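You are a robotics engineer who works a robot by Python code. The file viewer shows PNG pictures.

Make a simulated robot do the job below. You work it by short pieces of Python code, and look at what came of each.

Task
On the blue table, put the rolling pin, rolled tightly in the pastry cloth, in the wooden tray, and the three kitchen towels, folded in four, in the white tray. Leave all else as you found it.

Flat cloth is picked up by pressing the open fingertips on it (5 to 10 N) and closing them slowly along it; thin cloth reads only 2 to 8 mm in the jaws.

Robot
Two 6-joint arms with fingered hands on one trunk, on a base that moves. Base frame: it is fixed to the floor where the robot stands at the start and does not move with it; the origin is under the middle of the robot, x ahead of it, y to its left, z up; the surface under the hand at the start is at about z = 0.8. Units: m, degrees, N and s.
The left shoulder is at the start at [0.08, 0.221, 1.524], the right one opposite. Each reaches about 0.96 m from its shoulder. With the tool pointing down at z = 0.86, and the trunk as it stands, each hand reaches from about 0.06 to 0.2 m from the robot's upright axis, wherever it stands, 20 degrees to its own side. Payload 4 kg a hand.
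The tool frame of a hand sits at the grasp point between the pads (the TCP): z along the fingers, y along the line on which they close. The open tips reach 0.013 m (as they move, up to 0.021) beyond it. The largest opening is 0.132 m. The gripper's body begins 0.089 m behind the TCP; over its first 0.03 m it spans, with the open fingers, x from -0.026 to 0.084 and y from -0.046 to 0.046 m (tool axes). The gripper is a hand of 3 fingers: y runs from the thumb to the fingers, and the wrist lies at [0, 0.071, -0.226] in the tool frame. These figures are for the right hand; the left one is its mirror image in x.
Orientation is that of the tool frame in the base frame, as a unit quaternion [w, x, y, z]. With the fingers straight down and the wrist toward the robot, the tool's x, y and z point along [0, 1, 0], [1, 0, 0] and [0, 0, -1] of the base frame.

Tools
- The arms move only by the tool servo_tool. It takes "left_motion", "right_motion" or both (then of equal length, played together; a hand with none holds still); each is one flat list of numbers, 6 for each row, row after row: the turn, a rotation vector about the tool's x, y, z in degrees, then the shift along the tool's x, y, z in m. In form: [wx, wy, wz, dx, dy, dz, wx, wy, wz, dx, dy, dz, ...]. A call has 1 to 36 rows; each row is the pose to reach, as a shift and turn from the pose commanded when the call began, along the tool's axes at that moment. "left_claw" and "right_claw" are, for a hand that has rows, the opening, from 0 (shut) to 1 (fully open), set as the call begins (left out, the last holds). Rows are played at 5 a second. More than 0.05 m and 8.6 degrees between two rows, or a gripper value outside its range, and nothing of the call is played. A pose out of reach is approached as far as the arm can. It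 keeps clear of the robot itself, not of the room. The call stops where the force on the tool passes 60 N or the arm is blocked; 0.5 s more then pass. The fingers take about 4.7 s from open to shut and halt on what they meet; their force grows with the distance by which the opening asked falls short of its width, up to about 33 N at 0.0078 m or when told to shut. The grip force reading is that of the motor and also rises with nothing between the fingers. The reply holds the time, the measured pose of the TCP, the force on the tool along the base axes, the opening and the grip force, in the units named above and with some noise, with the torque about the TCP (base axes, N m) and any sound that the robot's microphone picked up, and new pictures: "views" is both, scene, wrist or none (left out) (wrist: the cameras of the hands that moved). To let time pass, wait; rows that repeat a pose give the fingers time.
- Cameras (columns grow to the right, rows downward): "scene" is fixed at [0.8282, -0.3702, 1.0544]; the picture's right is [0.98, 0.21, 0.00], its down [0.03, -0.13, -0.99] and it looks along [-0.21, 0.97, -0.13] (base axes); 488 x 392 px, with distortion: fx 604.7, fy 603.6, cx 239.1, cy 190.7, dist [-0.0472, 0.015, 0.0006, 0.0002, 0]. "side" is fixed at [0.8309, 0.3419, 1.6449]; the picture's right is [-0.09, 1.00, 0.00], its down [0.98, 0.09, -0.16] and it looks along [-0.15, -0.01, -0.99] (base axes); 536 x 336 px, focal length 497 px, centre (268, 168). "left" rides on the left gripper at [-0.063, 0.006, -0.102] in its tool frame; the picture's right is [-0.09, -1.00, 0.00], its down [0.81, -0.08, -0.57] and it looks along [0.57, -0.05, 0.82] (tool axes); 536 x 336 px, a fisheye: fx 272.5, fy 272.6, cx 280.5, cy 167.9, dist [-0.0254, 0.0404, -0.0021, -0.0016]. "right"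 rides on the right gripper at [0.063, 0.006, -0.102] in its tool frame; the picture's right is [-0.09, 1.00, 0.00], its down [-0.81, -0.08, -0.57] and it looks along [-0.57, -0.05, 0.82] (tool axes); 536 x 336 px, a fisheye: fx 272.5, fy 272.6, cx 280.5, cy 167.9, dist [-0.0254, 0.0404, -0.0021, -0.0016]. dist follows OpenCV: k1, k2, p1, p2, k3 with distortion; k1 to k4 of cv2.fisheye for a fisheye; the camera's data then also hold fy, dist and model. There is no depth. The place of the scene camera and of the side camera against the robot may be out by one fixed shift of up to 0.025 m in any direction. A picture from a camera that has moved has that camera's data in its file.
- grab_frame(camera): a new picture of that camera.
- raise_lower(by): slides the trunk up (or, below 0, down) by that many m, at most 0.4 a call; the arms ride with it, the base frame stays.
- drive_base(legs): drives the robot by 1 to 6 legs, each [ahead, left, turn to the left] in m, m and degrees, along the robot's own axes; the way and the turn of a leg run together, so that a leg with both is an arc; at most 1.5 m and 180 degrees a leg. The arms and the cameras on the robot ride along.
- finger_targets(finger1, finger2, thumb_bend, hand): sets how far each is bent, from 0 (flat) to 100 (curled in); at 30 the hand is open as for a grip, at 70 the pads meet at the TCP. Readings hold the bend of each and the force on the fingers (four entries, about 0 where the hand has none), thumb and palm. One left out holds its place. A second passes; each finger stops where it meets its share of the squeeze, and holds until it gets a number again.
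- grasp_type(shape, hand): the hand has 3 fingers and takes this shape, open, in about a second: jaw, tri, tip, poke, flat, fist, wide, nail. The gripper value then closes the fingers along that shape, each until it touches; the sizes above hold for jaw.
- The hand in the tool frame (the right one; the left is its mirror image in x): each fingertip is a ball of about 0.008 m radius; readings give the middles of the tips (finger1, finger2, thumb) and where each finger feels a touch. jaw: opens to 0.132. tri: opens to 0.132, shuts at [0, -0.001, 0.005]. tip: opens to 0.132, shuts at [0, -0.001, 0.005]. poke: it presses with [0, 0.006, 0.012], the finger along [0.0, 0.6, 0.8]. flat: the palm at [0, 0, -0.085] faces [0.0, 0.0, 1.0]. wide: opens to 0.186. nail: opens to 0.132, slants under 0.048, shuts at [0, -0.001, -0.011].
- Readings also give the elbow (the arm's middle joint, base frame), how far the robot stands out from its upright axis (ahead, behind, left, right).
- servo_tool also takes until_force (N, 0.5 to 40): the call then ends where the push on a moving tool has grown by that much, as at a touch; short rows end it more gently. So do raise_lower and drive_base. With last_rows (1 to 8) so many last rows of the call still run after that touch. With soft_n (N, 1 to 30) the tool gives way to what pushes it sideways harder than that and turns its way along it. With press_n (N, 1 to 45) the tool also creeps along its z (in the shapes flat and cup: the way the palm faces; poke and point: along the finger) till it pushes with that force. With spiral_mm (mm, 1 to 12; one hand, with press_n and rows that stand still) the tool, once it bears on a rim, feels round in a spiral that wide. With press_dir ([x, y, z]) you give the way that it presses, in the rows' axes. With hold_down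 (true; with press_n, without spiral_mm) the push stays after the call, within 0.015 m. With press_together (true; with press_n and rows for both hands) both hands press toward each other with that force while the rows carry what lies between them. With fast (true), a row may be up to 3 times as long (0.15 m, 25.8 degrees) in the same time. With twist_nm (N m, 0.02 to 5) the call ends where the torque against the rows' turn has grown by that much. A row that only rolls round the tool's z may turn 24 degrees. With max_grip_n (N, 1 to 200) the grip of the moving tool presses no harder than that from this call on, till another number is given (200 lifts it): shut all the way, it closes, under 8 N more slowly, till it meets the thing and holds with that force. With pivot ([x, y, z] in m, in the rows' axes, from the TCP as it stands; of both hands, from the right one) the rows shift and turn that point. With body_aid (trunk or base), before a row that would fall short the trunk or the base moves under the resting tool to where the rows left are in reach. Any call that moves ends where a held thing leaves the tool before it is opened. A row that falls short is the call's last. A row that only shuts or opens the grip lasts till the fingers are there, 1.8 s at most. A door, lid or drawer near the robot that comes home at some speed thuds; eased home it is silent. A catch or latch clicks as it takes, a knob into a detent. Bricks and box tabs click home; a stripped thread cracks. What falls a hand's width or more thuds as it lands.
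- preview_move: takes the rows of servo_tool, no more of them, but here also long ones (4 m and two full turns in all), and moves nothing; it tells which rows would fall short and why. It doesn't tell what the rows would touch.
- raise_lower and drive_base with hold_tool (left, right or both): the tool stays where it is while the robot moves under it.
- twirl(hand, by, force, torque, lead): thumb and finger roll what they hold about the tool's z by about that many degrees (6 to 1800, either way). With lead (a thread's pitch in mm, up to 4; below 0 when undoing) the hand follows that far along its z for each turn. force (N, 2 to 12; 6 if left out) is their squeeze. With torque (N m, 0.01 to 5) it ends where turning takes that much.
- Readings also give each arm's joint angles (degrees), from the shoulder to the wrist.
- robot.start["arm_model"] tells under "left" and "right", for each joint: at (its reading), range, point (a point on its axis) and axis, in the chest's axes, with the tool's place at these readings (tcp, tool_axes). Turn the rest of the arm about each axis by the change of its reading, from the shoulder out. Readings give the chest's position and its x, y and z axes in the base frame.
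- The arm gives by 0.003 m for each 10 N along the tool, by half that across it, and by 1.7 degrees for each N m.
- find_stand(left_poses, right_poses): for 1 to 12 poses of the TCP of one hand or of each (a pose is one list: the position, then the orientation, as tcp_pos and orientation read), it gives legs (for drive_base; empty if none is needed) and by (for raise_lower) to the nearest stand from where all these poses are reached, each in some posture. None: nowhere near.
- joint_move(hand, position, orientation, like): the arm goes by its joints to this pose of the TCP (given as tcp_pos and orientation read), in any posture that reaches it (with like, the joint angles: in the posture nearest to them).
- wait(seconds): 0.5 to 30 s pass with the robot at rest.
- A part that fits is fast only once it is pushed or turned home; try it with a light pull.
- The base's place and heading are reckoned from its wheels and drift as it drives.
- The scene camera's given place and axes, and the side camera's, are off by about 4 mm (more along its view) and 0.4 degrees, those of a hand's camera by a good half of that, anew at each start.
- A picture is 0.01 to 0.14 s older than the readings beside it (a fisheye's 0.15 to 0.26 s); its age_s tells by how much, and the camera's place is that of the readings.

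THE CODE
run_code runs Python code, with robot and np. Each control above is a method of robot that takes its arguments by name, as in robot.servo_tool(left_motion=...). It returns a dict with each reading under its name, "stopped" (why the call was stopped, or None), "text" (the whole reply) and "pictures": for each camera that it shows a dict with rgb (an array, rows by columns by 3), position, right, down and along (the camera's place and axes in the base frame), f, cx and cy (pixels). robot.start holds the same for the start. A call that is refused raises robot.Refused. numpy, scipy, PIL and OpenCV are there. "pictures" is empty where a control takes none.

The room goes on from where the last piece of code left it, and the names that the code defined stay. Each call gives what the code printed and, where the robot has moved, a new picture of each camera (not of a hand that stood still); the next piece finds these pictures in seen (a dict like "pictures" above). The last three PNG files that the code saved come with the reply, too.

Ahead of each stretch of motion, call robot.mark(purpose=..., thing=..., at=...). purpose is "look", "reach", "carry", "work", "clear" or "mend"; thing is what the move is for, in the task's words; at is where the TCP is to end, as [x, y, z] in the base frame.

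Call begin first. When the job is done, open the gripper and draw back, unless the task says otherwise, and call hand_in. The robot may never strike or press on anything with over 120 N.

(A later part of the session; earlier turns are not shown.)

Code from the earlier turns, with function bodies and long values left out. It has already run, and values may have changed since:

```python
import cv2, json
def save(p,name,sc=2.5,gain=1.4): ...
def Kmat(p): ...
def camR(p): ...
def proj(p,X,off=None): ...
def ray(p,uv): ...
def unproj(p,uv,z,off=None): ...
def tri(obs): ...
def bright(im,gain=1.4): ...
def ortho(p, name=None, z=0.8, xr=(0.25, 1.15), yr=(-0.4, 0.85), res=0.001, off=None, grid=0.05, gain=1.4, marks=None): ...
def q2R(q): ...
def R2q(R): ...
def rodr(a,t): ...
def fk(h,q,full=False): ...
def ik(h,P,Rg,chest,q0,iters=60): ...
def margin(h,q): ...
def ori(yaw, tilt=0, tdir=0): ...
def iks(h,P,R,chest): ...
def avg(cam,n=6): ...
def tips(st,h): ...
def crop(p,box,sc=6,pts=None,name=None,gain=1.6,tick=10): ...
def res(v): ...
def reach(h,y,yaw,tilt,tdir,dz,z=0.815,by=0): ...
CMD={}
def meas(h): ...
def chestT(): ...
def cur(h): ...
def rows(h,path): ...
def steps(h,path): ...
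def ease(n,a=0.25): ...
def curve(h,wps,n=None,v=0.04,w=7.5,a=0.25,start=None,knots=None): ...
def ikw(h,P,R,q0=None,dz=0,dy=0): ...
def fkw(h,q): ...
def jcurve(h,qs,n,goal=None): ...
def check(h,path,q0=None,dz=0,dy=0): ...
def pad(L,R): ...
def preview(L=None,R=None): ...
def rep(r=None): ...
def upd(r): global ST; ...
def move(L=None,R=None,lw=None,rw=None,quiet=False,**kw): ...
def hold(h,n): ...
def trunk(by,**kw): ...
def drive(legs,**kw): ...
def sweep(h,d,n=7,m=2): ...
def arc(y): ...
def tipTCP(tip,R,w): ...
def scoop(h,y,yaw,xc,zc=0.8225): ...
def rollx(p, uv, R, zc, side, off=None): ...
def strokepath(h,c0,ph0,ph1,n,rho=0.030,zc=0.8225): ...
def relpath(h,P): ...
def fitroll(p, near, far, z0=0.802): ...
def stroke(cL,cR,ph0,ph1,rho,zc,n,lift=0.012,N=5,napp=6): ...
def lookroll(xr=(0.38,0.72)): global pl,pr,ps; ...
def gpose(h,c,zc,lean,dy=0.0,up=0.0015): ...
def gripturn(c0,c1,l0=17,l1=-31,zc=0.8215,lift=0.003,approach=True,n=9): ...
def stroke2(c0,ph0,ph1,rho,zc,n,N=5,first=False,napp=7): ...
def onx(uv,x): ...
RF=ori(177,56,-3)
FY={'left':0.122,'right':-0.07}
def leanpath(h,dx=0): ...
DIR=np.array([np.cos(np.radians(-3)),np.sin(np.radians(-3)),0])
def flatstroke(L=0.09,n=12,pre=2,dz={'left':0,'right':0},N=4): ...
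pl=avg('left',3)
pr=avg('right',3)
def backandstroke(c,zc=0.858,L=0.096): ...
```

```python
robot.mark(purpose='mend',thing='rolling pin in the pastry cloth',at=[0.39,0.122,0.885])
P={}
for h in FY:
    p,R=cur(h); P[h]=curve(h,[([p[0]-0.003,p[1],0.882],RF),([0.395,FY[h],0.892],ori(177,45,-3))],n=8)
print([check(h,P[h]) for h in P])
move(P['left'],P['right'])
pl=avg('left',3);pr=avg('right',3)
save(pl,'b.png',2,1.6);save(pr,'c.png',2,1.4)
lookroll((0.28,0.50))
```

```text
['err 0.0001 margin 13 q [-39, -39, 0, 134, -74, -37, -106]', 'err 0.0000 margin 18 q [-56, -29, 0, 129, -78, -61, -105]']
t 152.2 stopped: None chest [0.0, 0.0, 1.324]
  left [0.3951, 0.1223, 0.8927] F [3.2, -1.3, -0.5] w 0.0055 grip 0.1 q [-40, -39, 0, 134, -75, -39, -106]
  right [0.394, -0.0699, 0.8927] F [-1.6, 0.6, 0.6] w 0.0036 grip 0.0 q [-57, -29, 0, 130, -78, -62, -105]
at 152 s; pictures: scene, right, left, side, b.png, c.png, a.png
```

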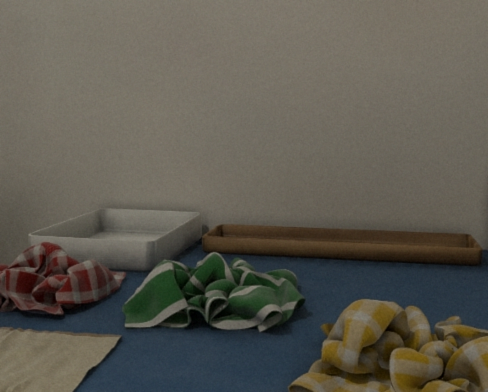

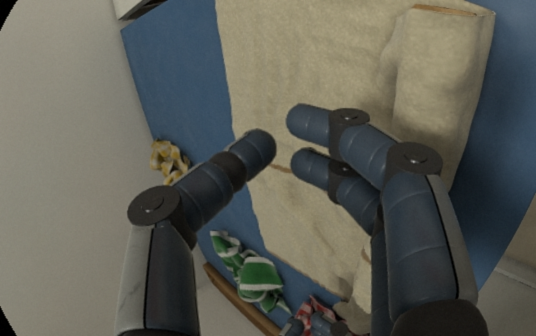

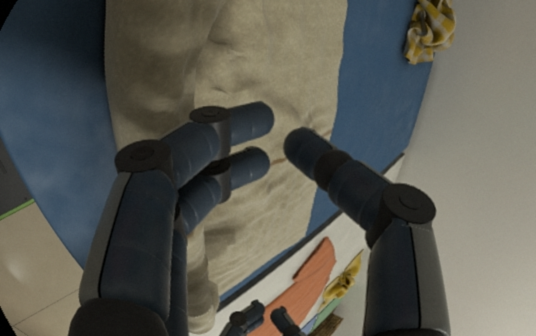

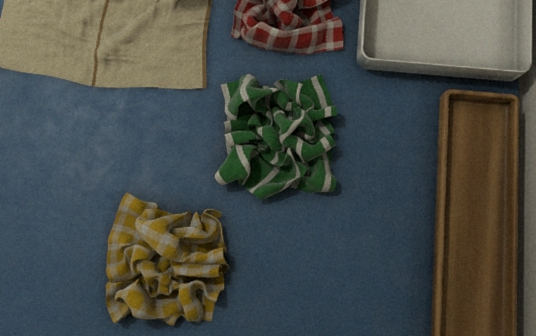

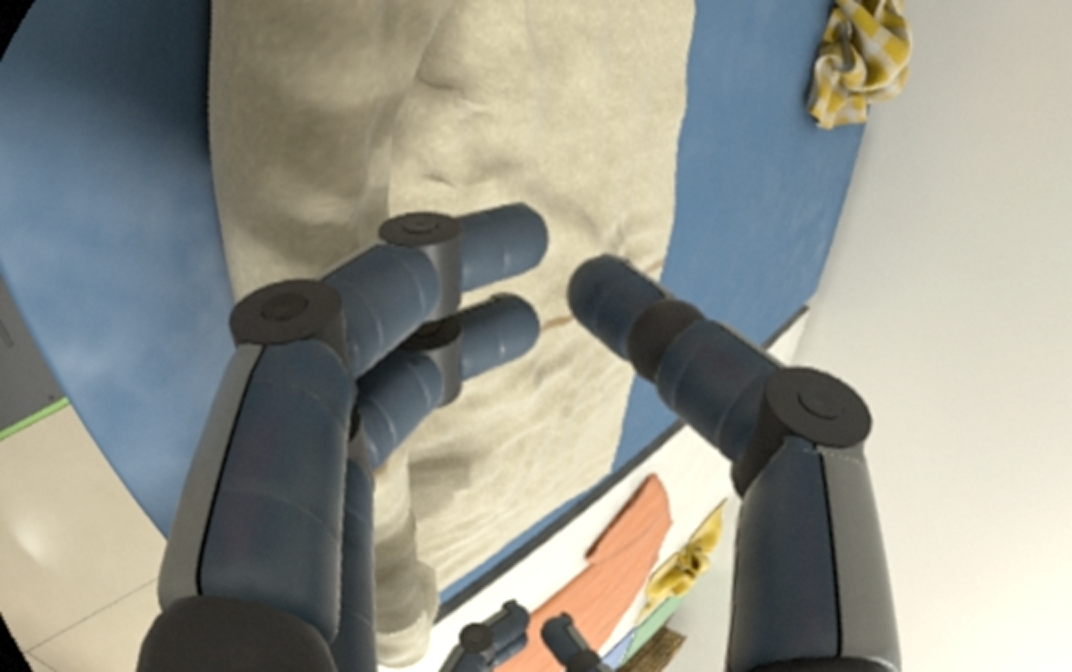

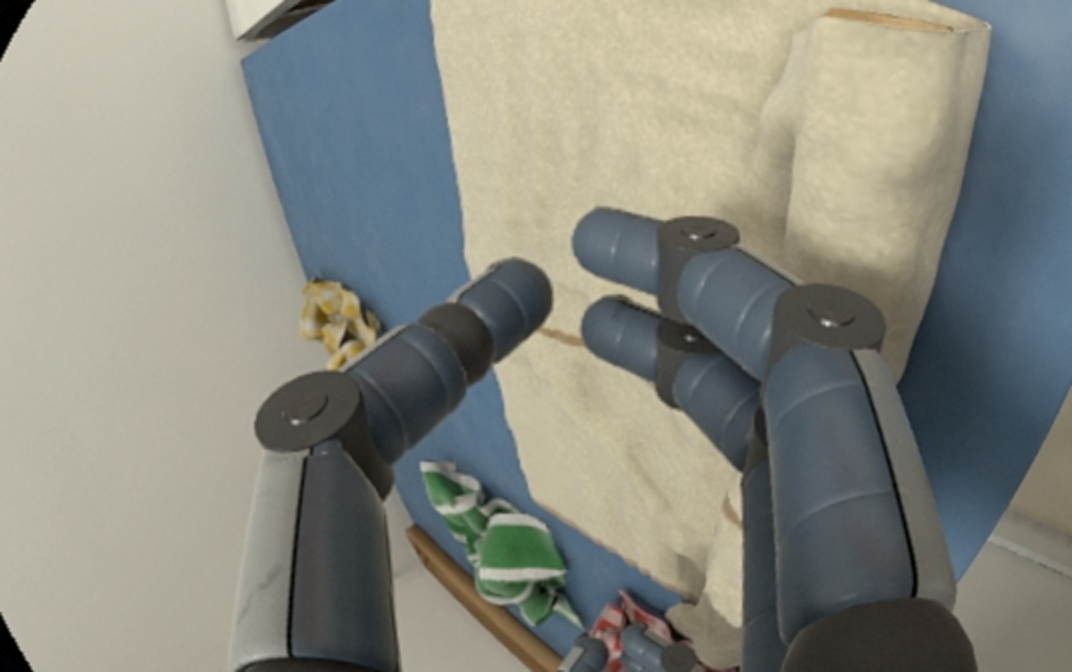

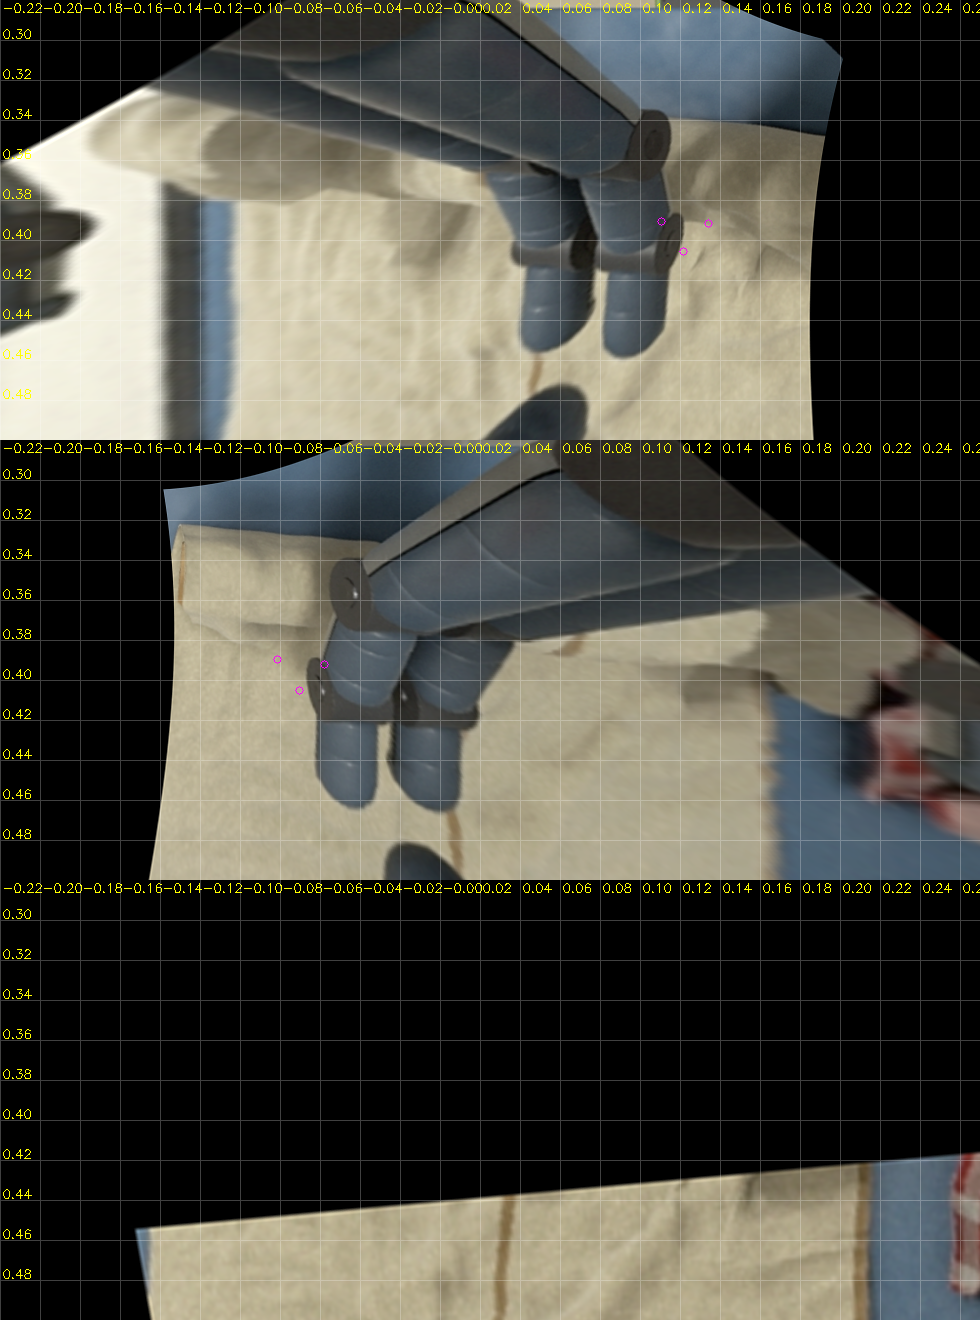

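```python
print(rollx(pl,[(105,20),(107,80),(113,130)],0.02,0.821,-1).round(4),rollx(pr,[(492,30),(478,100),(455,185)],0.02,0.821,-1).round(4))
robot.mark(purpose='work',thing='rolling pin in the pastry cloth',at=[0.452,0.118,0.862])
cc={'left':0.360,'right':0.351}
P={h:curve(h,[([cc[h]+0.005,FY[h],0.874],RF),([cc[h]+0.004,FY[h],0.8575],RF)],n=6) for h in FY}
r=move(P['left'],P['right'])
flatstroke(L=0.084,n=12,pre=3,N=5)
pl=avg('left',3);pr=avg('right',3)
save(pl,'b.png',2,1.6);save(pr,'c.png',2,1.4)
lookroll((0.34,0.52))
```

```text
[[0.3672 0.1828]
 [0.3632 0.1534]
 [0.36   0.126 ]] [[ 0.343  -0.1223]
 [ 0.346  -0.0876]
 [ 0.3484 -0.0352]]
t 154.0 stopped: None chest [0.0, 0.0, 1.324]
  left [0.3635, 0.1219, 0.8583] F [3.0, -1.5, 0.2] w 0.0055 grip 0.1 q [-57, -42, 0, 123, -104, -57, -75]
  right [0.354, -0.0703, 0.8585] F [-2.1, 1.1, 1.6] w 0.0034 grip 0.1 q [-74, -32, 0, 119, -97, -77, -85]
['err 0.0001 margin 24 q [-32, -32, 0, 118, -109, -30, -72]', 'err 0.0001 margin 29 q [-49, -26, 0, 115, -98, -53, -84]']
t 157.7 stopped: None chest [-0.0, -0.0, 1.324]
  left [0.4477, 0.117, 0.8627] F [3.3, -2.7, 6.4] w 0.0055 grip 0.1 q [-33, -32, 0, 120, -106, -32, -75]
  right [0.4375, -0.0748, 0.8634] F [-2.6, 1.2, 3.8] w 0.0051 grip 0.1 q [-50, -27, 0, 117, -97, -54, -86]
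at 158 s; pictures: scene, right, left, side, b.png, c.png, a.png
```

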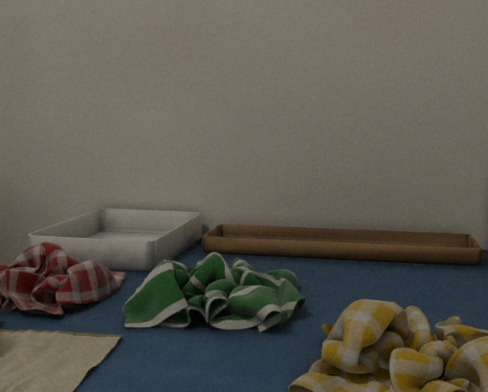

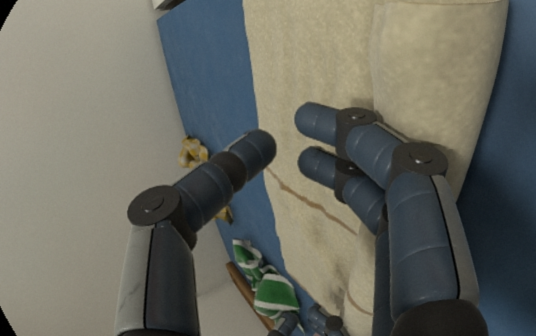

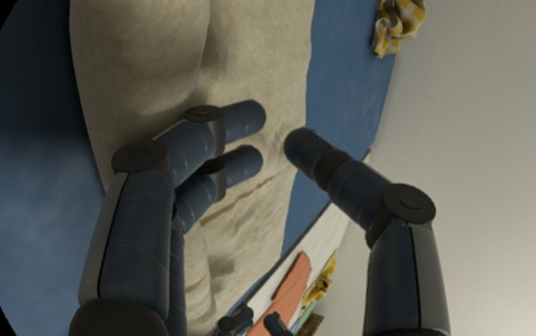

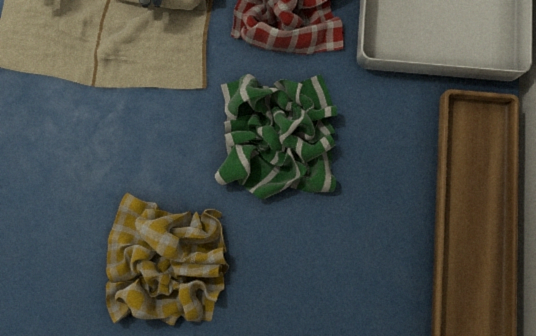

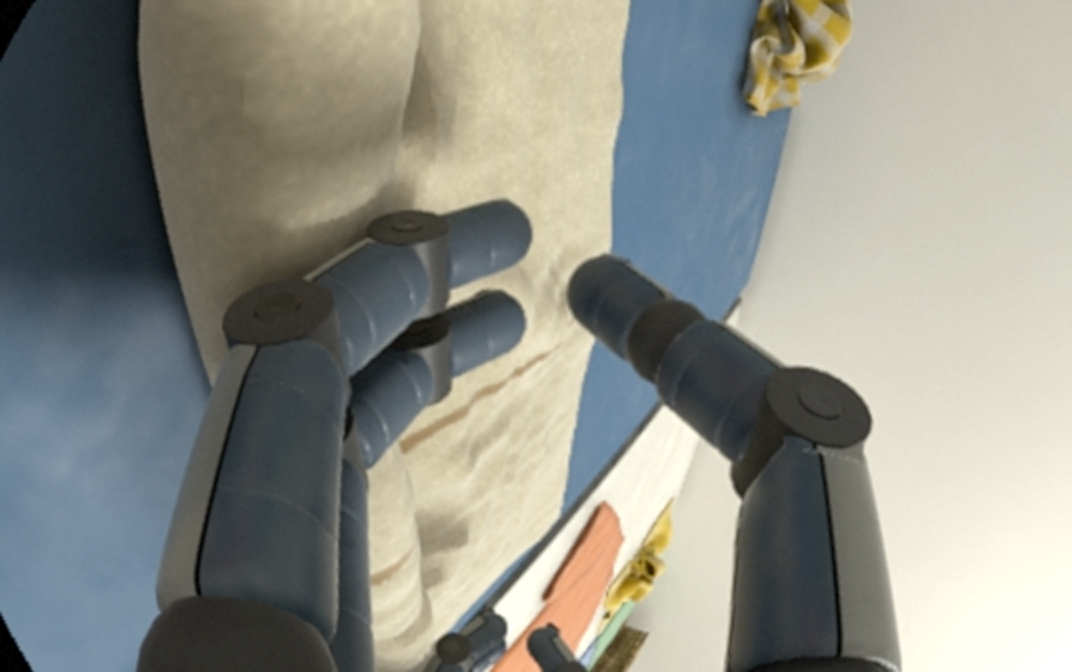

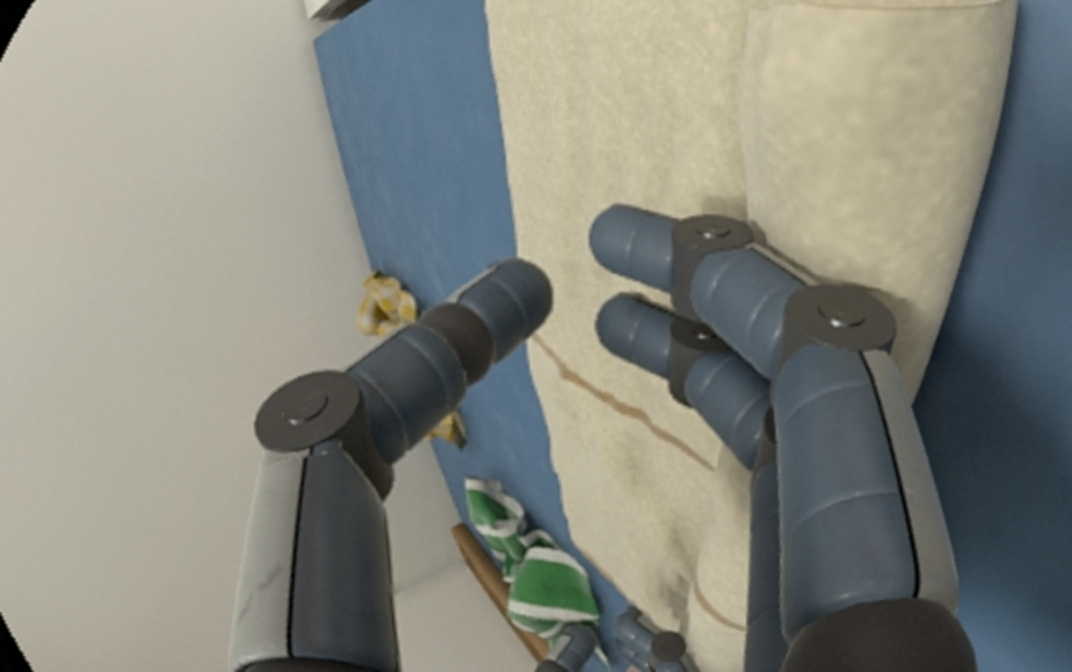

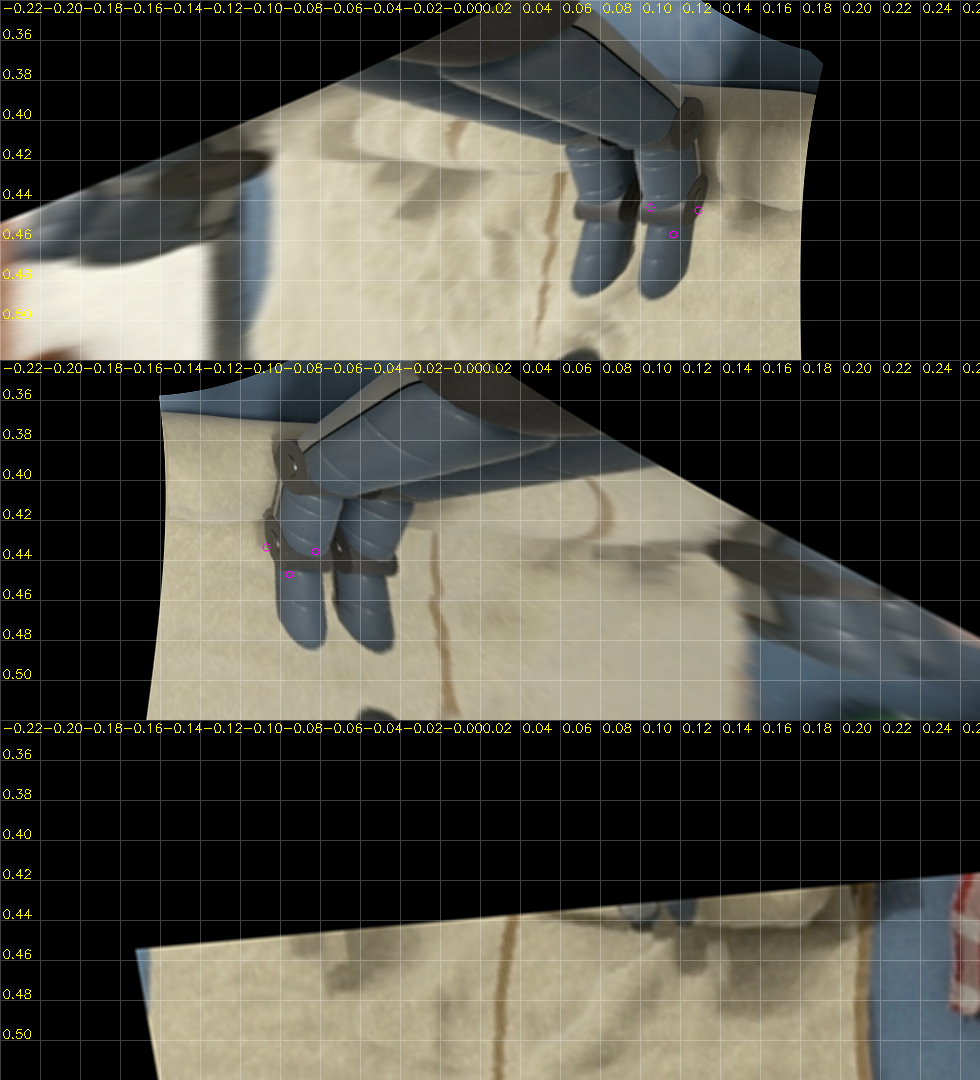

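```python
def retake(h,c,z=0.8575):
    CMD.pop(h,None); p,R=cur(h); e=np.array([c+0.005,FY[h]-0.052*(c-cc[h]),z])
    P=curve(h,[([p[0],p[1],0.878],RF)],n=2,a=0); P+=curve(h,[([e[0]+0.002,e[1],0.877],RF),(e,RF)],n=5,start=P[-1])
    r=move(P if h=='left' else None,P if h=='right' else None,quiet=True)
    print(h,'F',r['left_contact_force'],r['right_contact_force'],r['left_tcp_pos'],r['right_tcp_pos'])
def backx(h,p):
    # near silhouette of the roll: blue table to cloth, along picture rows
    im=p['rgb'].astype(float); out=[]
    for v in (30,60,90):
        row=cv2.GaussianBlur(im,(0,0),1)[v]; cloth=(row[:,0]-row[:,2])>4
        idx=np.where(cloth[:300])[0] if h=='left' else np.where(cloth[250:])[0]+250
        if len(idx)==0: continue
        runs=np.split(idx,np.where(np.diff(idx)>1)[0]+1); run=max(runs,key=len); u=run[0] if h=='left' else run[-1]
        out.append(rollx(p,[(u,v)],0.021,0.822,-1)[0])
    return np.round(out,4).tolist()
print(backx('left',pl),backx('right',pr))
robot.mark(purpose='work',thing='rolling pin in the pastry cloth',at=[0.495,0.115,0.863])
retake('right',0.393);retake('left',0.403)
pl=avg('left',2);pr=avg('right',2);print(backx('left',pl),backx('right',pr))
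```

```text
[[0.4075, 0.1786], [0.4069, 0.1689], [0.4062, 0.1587]] [[0.3884, -0.1304], [0.3891, -0.1207], [0.3904, -0.1103]]
right F [2.4, -1.8, 2.9] [-1.8, 1.5, 6.0] [0.4474, 0.1175, 0.861] [0.3974, -0.0723, 0.8582]
left F [2.6, -1.7, 2.0] [-2.4, 0.0, 11.8] [0.4071, 0.1203, 0.8583] [0.3971, -0.072, 0.86]
[[0.4025, 0.1749], [0.4017, 0.1634], [0.4004, 0.1515]] [[0.3852, -0.1236], [0.3871, -0.112], [0.3888, -0.0996]]
at 162 s; pictures: scene, right, left, side
```

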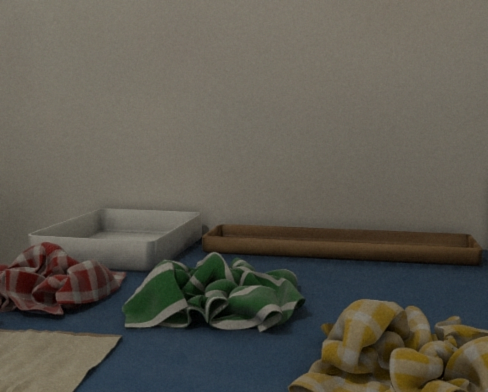

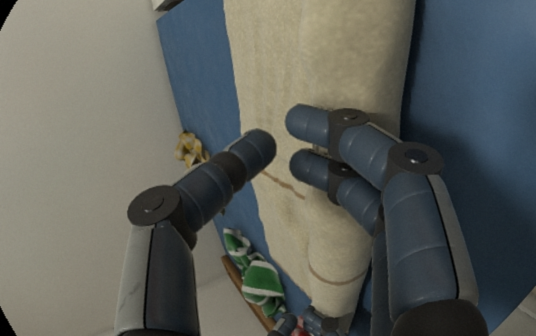

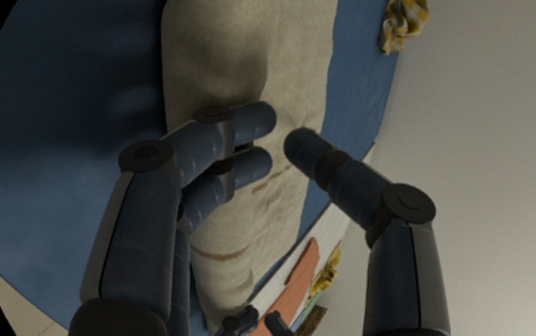

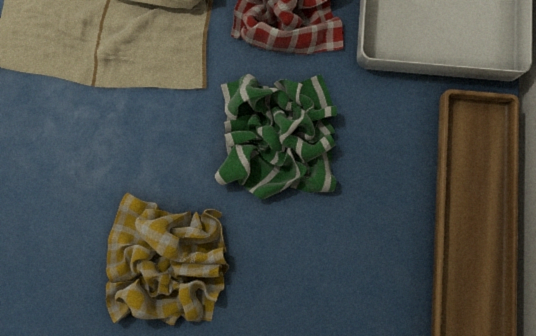

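```python
CMD.clear()
flatstroke(L=0.082,n=11,pre=1,N=5,dz={'left':-0.001,'right':0.002})
pl=avg('left',2);pr=avg('right',2);print(backx('left',pl),backx('right',pr))
lookroll((0.38,0.62))
```

```text
['err 0.0001 margin 26 q [-26, -26, 0, 115, -107, -24, -73]', 'err 0.0001 margin 30 q [-42, -22, 0, 112, -98, -45, -85]']
t 164.8 stopped: None chest [0.001, -0.0, 1.324]
  left [0.49, 0.1154, 0.8623] F [3.2, -2.3, 3.1] w 0.0061 grip 0.1 q [-27, -27, 0, 116, -105, -24, -76]
  right [0.4809, -0.076, 0.8625] F [-2.4, 1.2, 1.4] w 0.0046 grip 0.0 q [-42, -22, 0, 113, -98, -46, -85]
[[0.4359, 0.1814], [0.4367, 0.172], [0.4407, 0.1607]] [[0.4235, -0.1332], [0.4248, -0.124], [0.4258, -0.1143]]
at 165 s; pictures: scene, right, left, side, a.png
```

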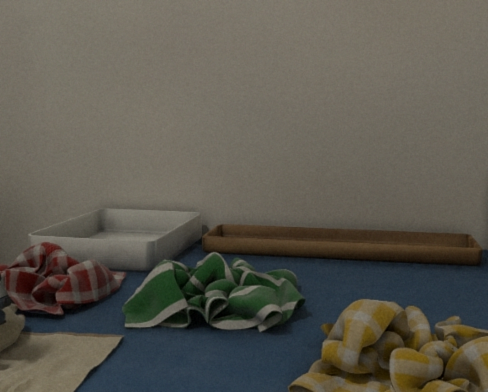

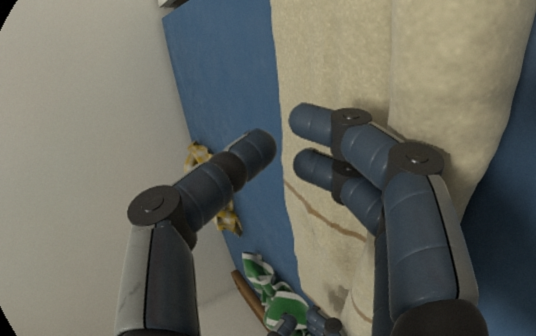

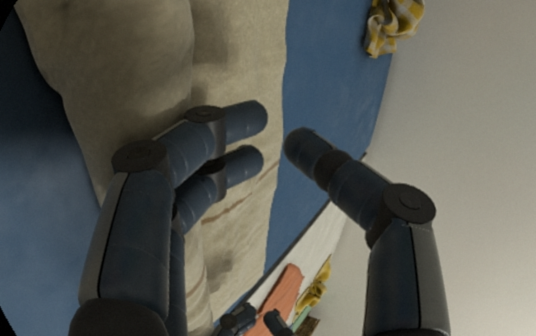

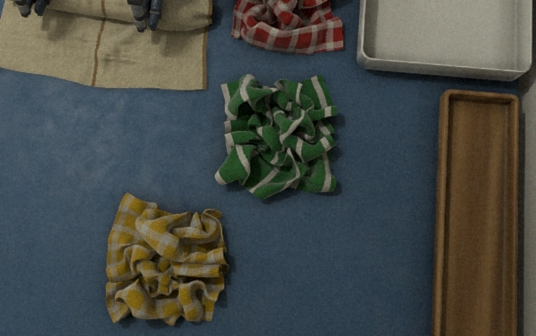

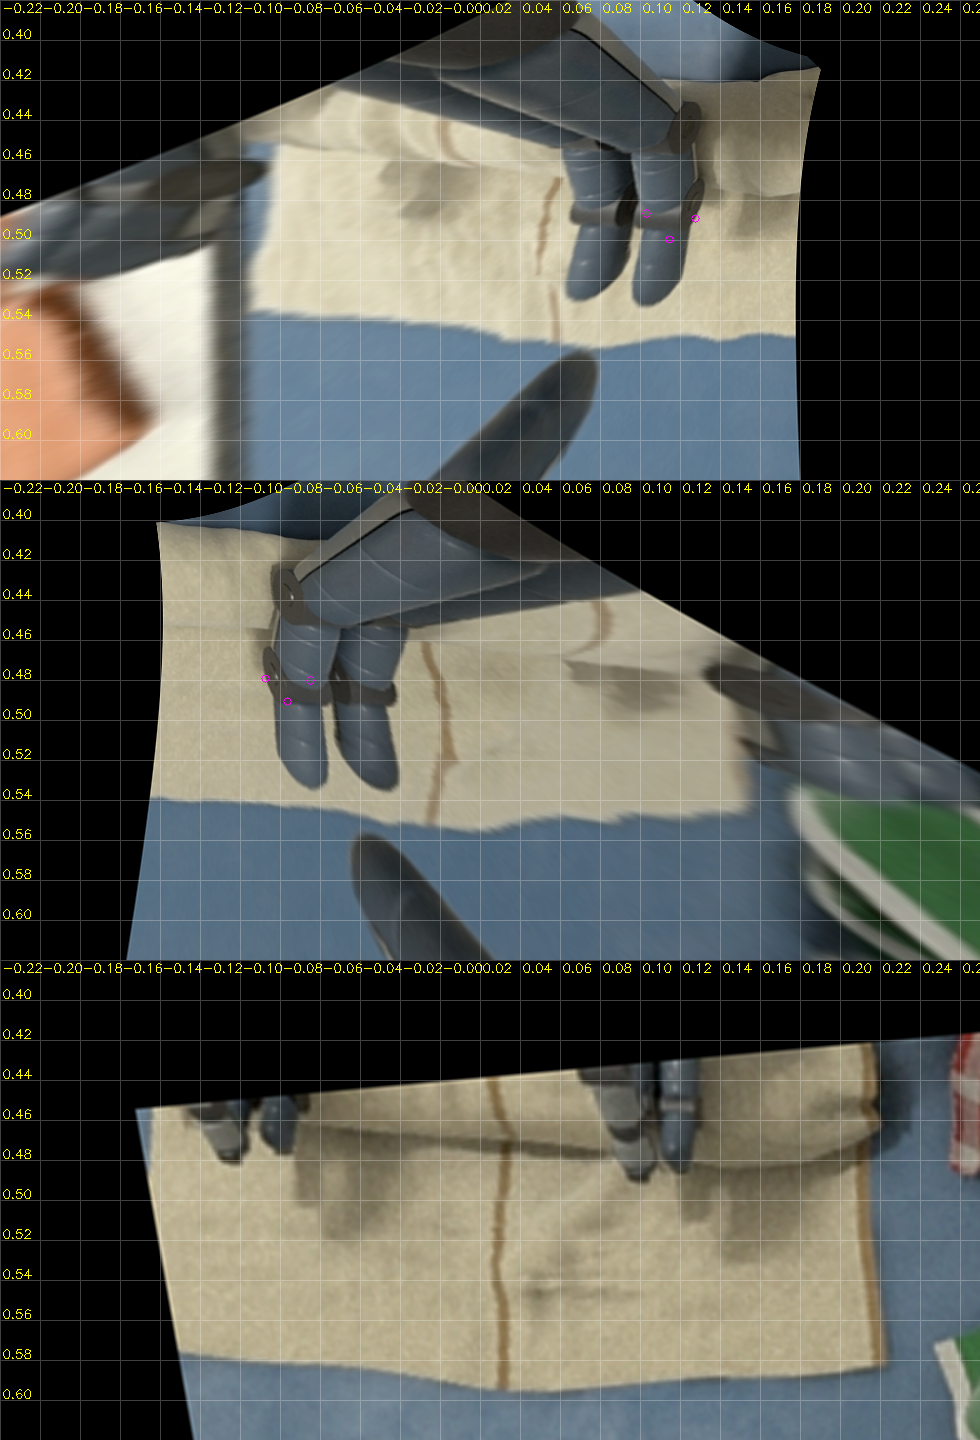

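```python
robot.mark(purpose='work',thing='rolling pin in the pastry cloth',at=[0.53,0.113,0.863])
retake('right',0.428,0.859);retake('left',0.440,0.8585)
CMD.clear()
flatstroke(L=0.084,n=11,pre=2,N=5)
pl=avg('left',2);pr=avg('right',2);print(backx('left',pl),backx('right',pr))
lookroll((0.42,0.62))
```

```text
right F [2.9, -1.6, -0.1] [-1.8, 1.2, 1.2] [0.4902, 0.1157, 0.8609] [0.4328, -0.0741, 0.8593]
left F [3.0, -1.6, 0.2] [-2.0, 1.1, 1.3] [0.4451, 0.1178, 0.8588] [0.4326, -0.0739, 0.8592]
['err 0.0001 margin 29 q [-23, -21, 0, 111, -107, -20, -74]', 'err 0.0000 margin 32 q [-36, -18, 0, 109, -98, -39, -85]']
t 171.8 stopped: None chest [-0.0, -0.0, 1.324]
  left [0.5283, 0.1131, 0.8635] F [3.3, -1.9, 6.7] w 0.0053 grip 0.0 q [-23, -21, 0, 113, -104, -21, -77]
  right [0.516, -0.0787, 0.864] F [-1.4, 0.6, 6.4] w 0.0051 grip 0.0 q [-36, -19, 0, 111, -96, -39, -86]
[[0.4815, 0.1771], [0.4822, 0.1673], [0.4826, 0.157]] [[0.4691, -0.1346], [0.4701, -0.1247], [0.4714, -0.1142]]
at 172 s; pictures: scene, right, left, side, a.png
```

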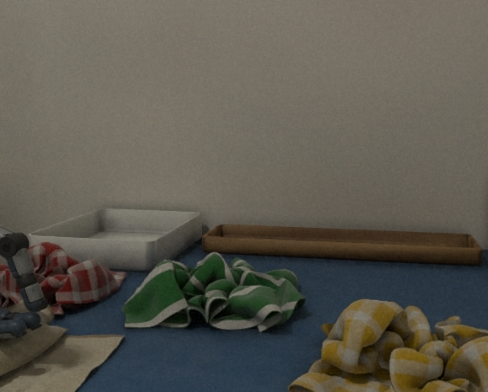

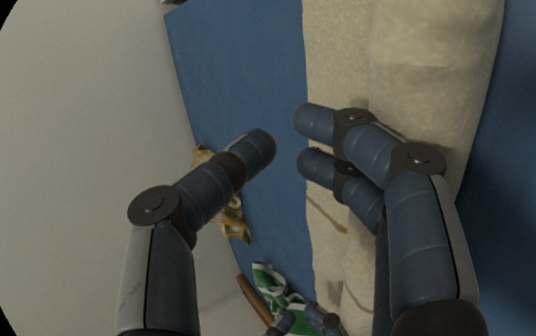

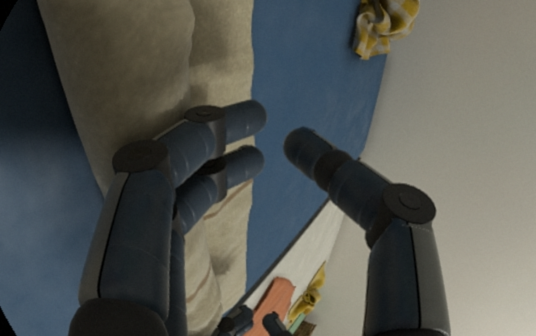

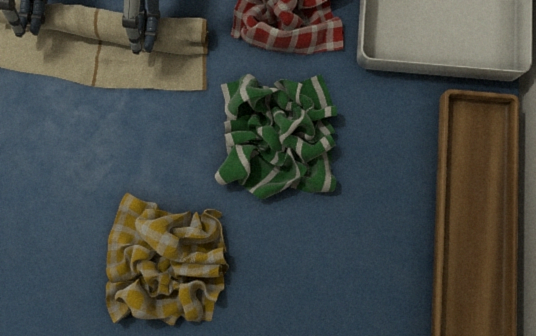

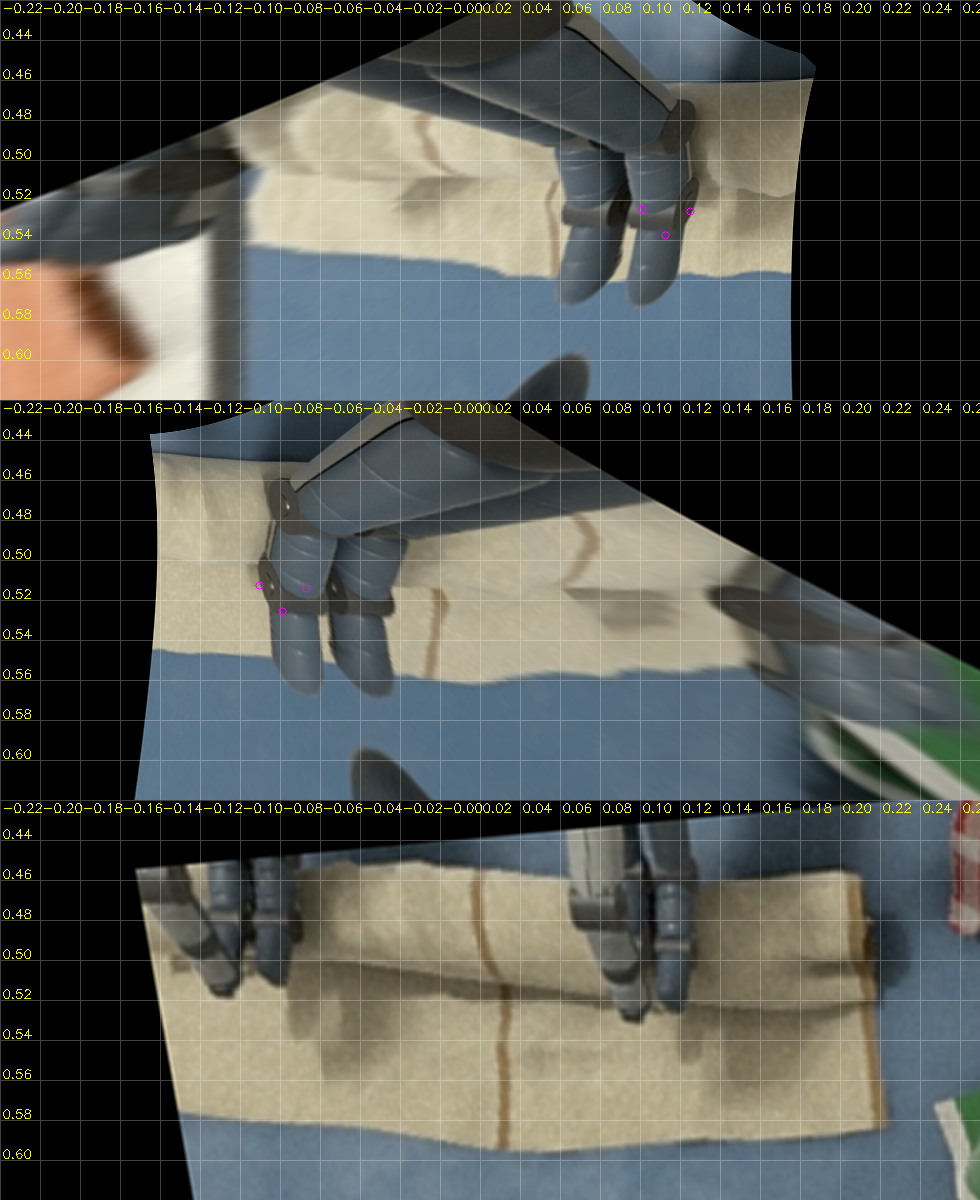

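```python
robot.mark(purpose='work',thing='rolling pin in the pastry cloth',at=[0.61,0.108,0.864])
retake('right',0.473,0.859);retake('left',0.483,0.859)
CMD.clear()
flatstroke(L=0.084,n=11,pre=2,N=5)
pl=avg('left',2);pr=avg('right',2);bl=backx('left',pl);br=backx('right',pr);print(bl,br)
cl=bl[-1][0]+0.0;cr=br[-1][0]+0.002
if 0.515<cl<0.535 and 0.505<cr<0.525:
    retake('right',cr,0.8595);retake('left',cl,0.8595)
    CMD.clear()
    flatstroke(L=0.084,n=11,pre=2,N=5)
    pl=avg('left',2);pr=avg('right',2);print(backx('left',pl),backx('right',pr))
lookroll((0.46,0.66))
```

```text
right F [2.9, -1.7, 2.7] [-2.4, 1.6, 4.2] [0.5286, 0.1131, 0.8622] [0.4778, -0.0764, 0.8583]
left F [3.0, -1.6, 1.4] [-2.7, 1.1, 6.9] [0.4872, 0.1156, 0.859] [0.4774, -0.0763, 0.8595]
['err 0.0001 margin 32 q [-20, -15, 0, 106, -105, -17, -76]', 'err 0.0000 margin 35 q [-31, -12, 0, 104, -98, -34, -84]']
t 179.2 stopped: None chest [0.0, -0.0, 1.324]
  left [0.5719, 0.1115, 0.8628] F [3.7, -2.1, 5.9] w 0.0047 grip 0.1 q [-20, -15, 0, 108, -100, -17, -81]
  right [0.5618, -0.0807, 0.8639] F [-2.6, 1.6, 4.5] w 0.0055 grip 0.0 q [-31, -13, 0, 106, -96, -34, -87]
[[0.5239, 0.176], [0.524, 0.1665], [0.5243, 0.1564]] [[0.5131, -0.1362], [0.5141, -0.1265], [0.5147, -0.1163]]
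right F [2.7, -2.0, 2.2] [-2.6, 1.2, 4.0] [0.5718, 0.1117, 0.8617] [0.5219, -0.079, 0.8597]
left F [3.1, -1.7, -0.1] [-3.1, 0.6, 7.2] [0.5293, 0.1126, 0.8597] [0.5216, -0.0788, 0.8603]
['err 0.0000 margin 36 q [-18, -8, 0, 101, -102, -15, -79]', 'err 0.0000 margin 38 q [-27, -7, 0, 99, -97, -30, -85]']
t 186.5 stopped: None chest [0.001, -0.0, 1.324]
  left [0.6138, 0.1087, 0.8639] F [3.8, -2.4, 6.2] w 0.0063 grip 0.1 q [-18, -9, 0, 103, -98, -15, -83]
  right [0.6059, -0.0829, 0.8633] F [-1.9, 1.6, 4.6] w 0.0055 grip 0.0 q [-27, -7, 0, 101, -96, -30, -87]
[[0.5678, 0.1723], [0.568, 0.1626], [0.5677, 0.1525]] [[0.5547, -0.1387], [0.5543, -0.1294], [0.5551, -0.1194]]
at 187 s; pictures: scene, right, left, side, a.png
```

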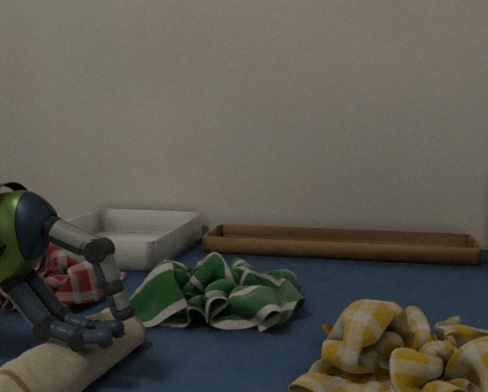

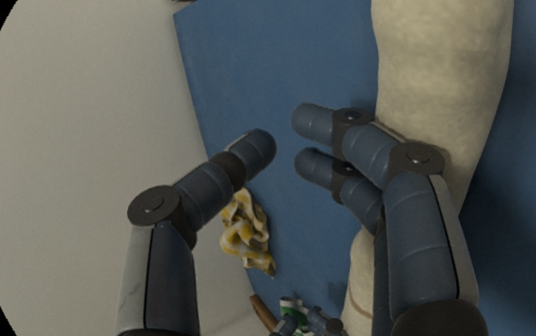

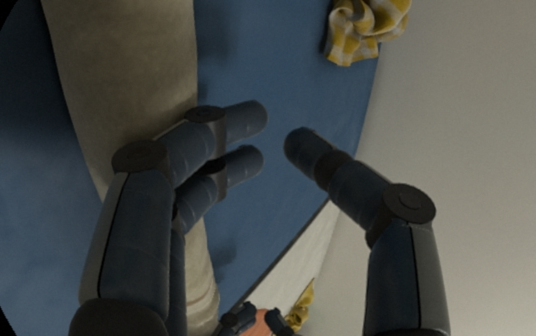

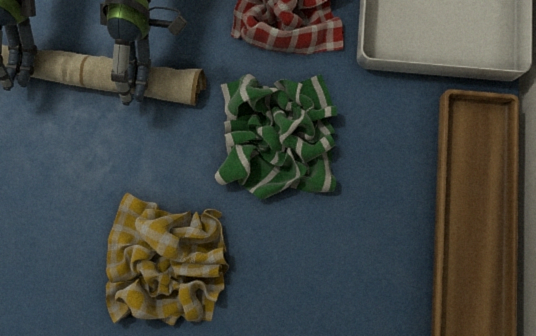

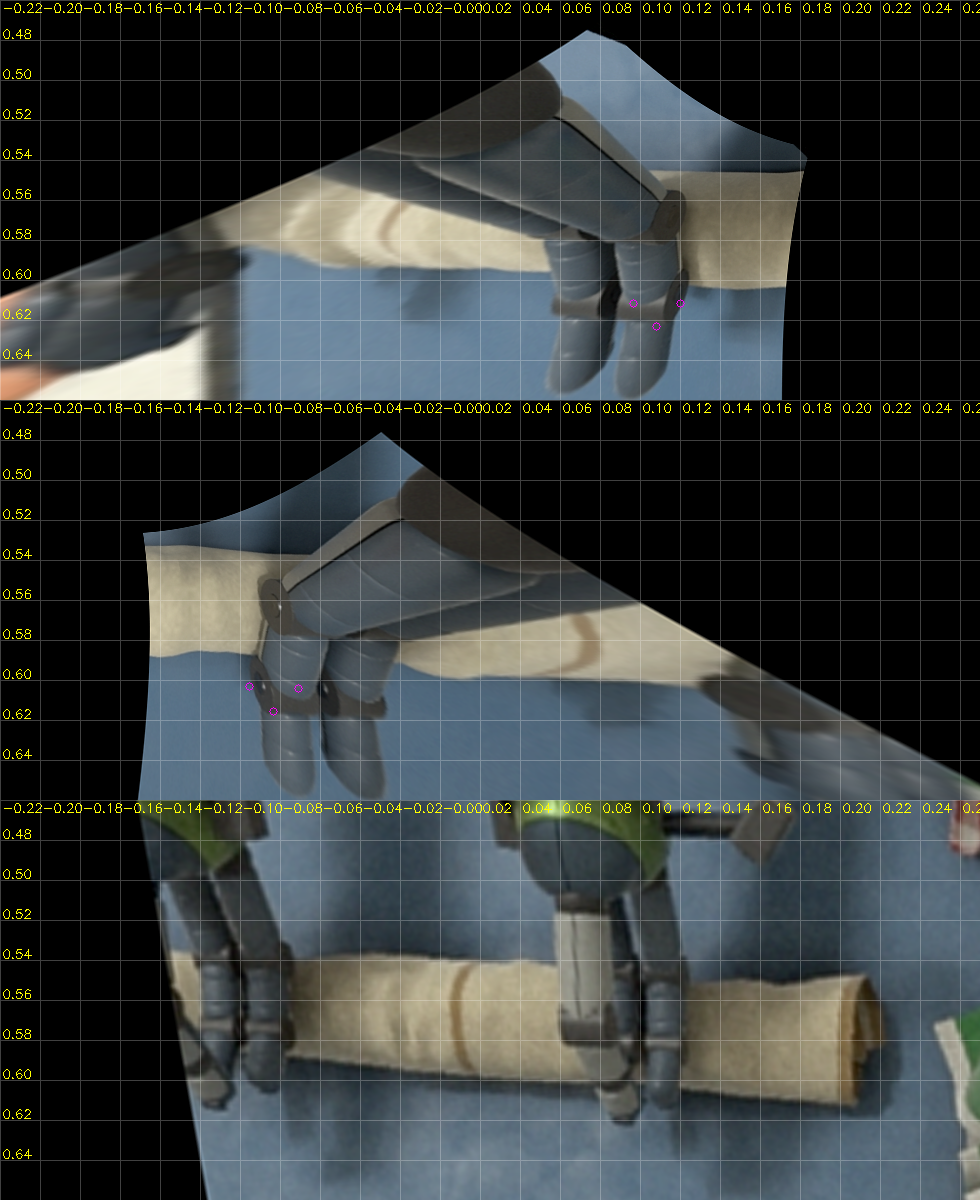

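```python
robot.mark(purpose='work',thing='rolling pin in the pastry cloth',at=[0.645,0.106,0.864])
retake('right',0.557,0.8595);retake('left',0.568,0.859)
CMD.clear()
flatstroke(L=0.07,n=10,pre=2,N=5)
pl=avg('left',2);pr=avg('right',2);print(backx('left',pl),backx('right',pr))
lookroll((0.50,0.70))
crop(avg('scene',5),(0,270,230,392),5,None,'b.png',2.0,20)
```

```text
right F [3.6, -2.4, 2.1] [-2.6, 1.3, 3.4] [0.6136, 0.1086, 0.8626] [0.5625, -0.0808, 0.8592]
left F [2.8, -1.0, 1.0] [-2.3, 1.1, 5.5] [0.5724, 0.1115, 0.8595] [0.5618, -0.0808, 0.8602]
['err 0.0001 margin 41 q [-17, -4, 0, 97, -105, -14, -76]', 'err 0.0001 margin 42 q [-25, -3, 0, 96, -98, -28, -85]']
t 193.7 stopped: None chest [0.001, 0.0, 1.324]
  left [0.6427, 0.1078, 0.8636] F [3.8, -0.8, 6.8] w 0.0053 grip 0.1 q [-17, -5, 0, 98, -101, -15, -80]
  right [0.6322, -0.0842, 0.865] F [-2.2, 2.0, 6.2] w 0.0044 grip 0.0 q [-25, -4, 0, 98, -95, -28, -87]
[[0.5947, 0.1714], [0.5948, 0.1619], [0.5952, 0.1517]] [[0.5887, -0.1388], [0.5903, -0.1286], [0.5916, -0.1178]]
at 194 s; pictures: scene, right, left, side, a.png, b.png
```

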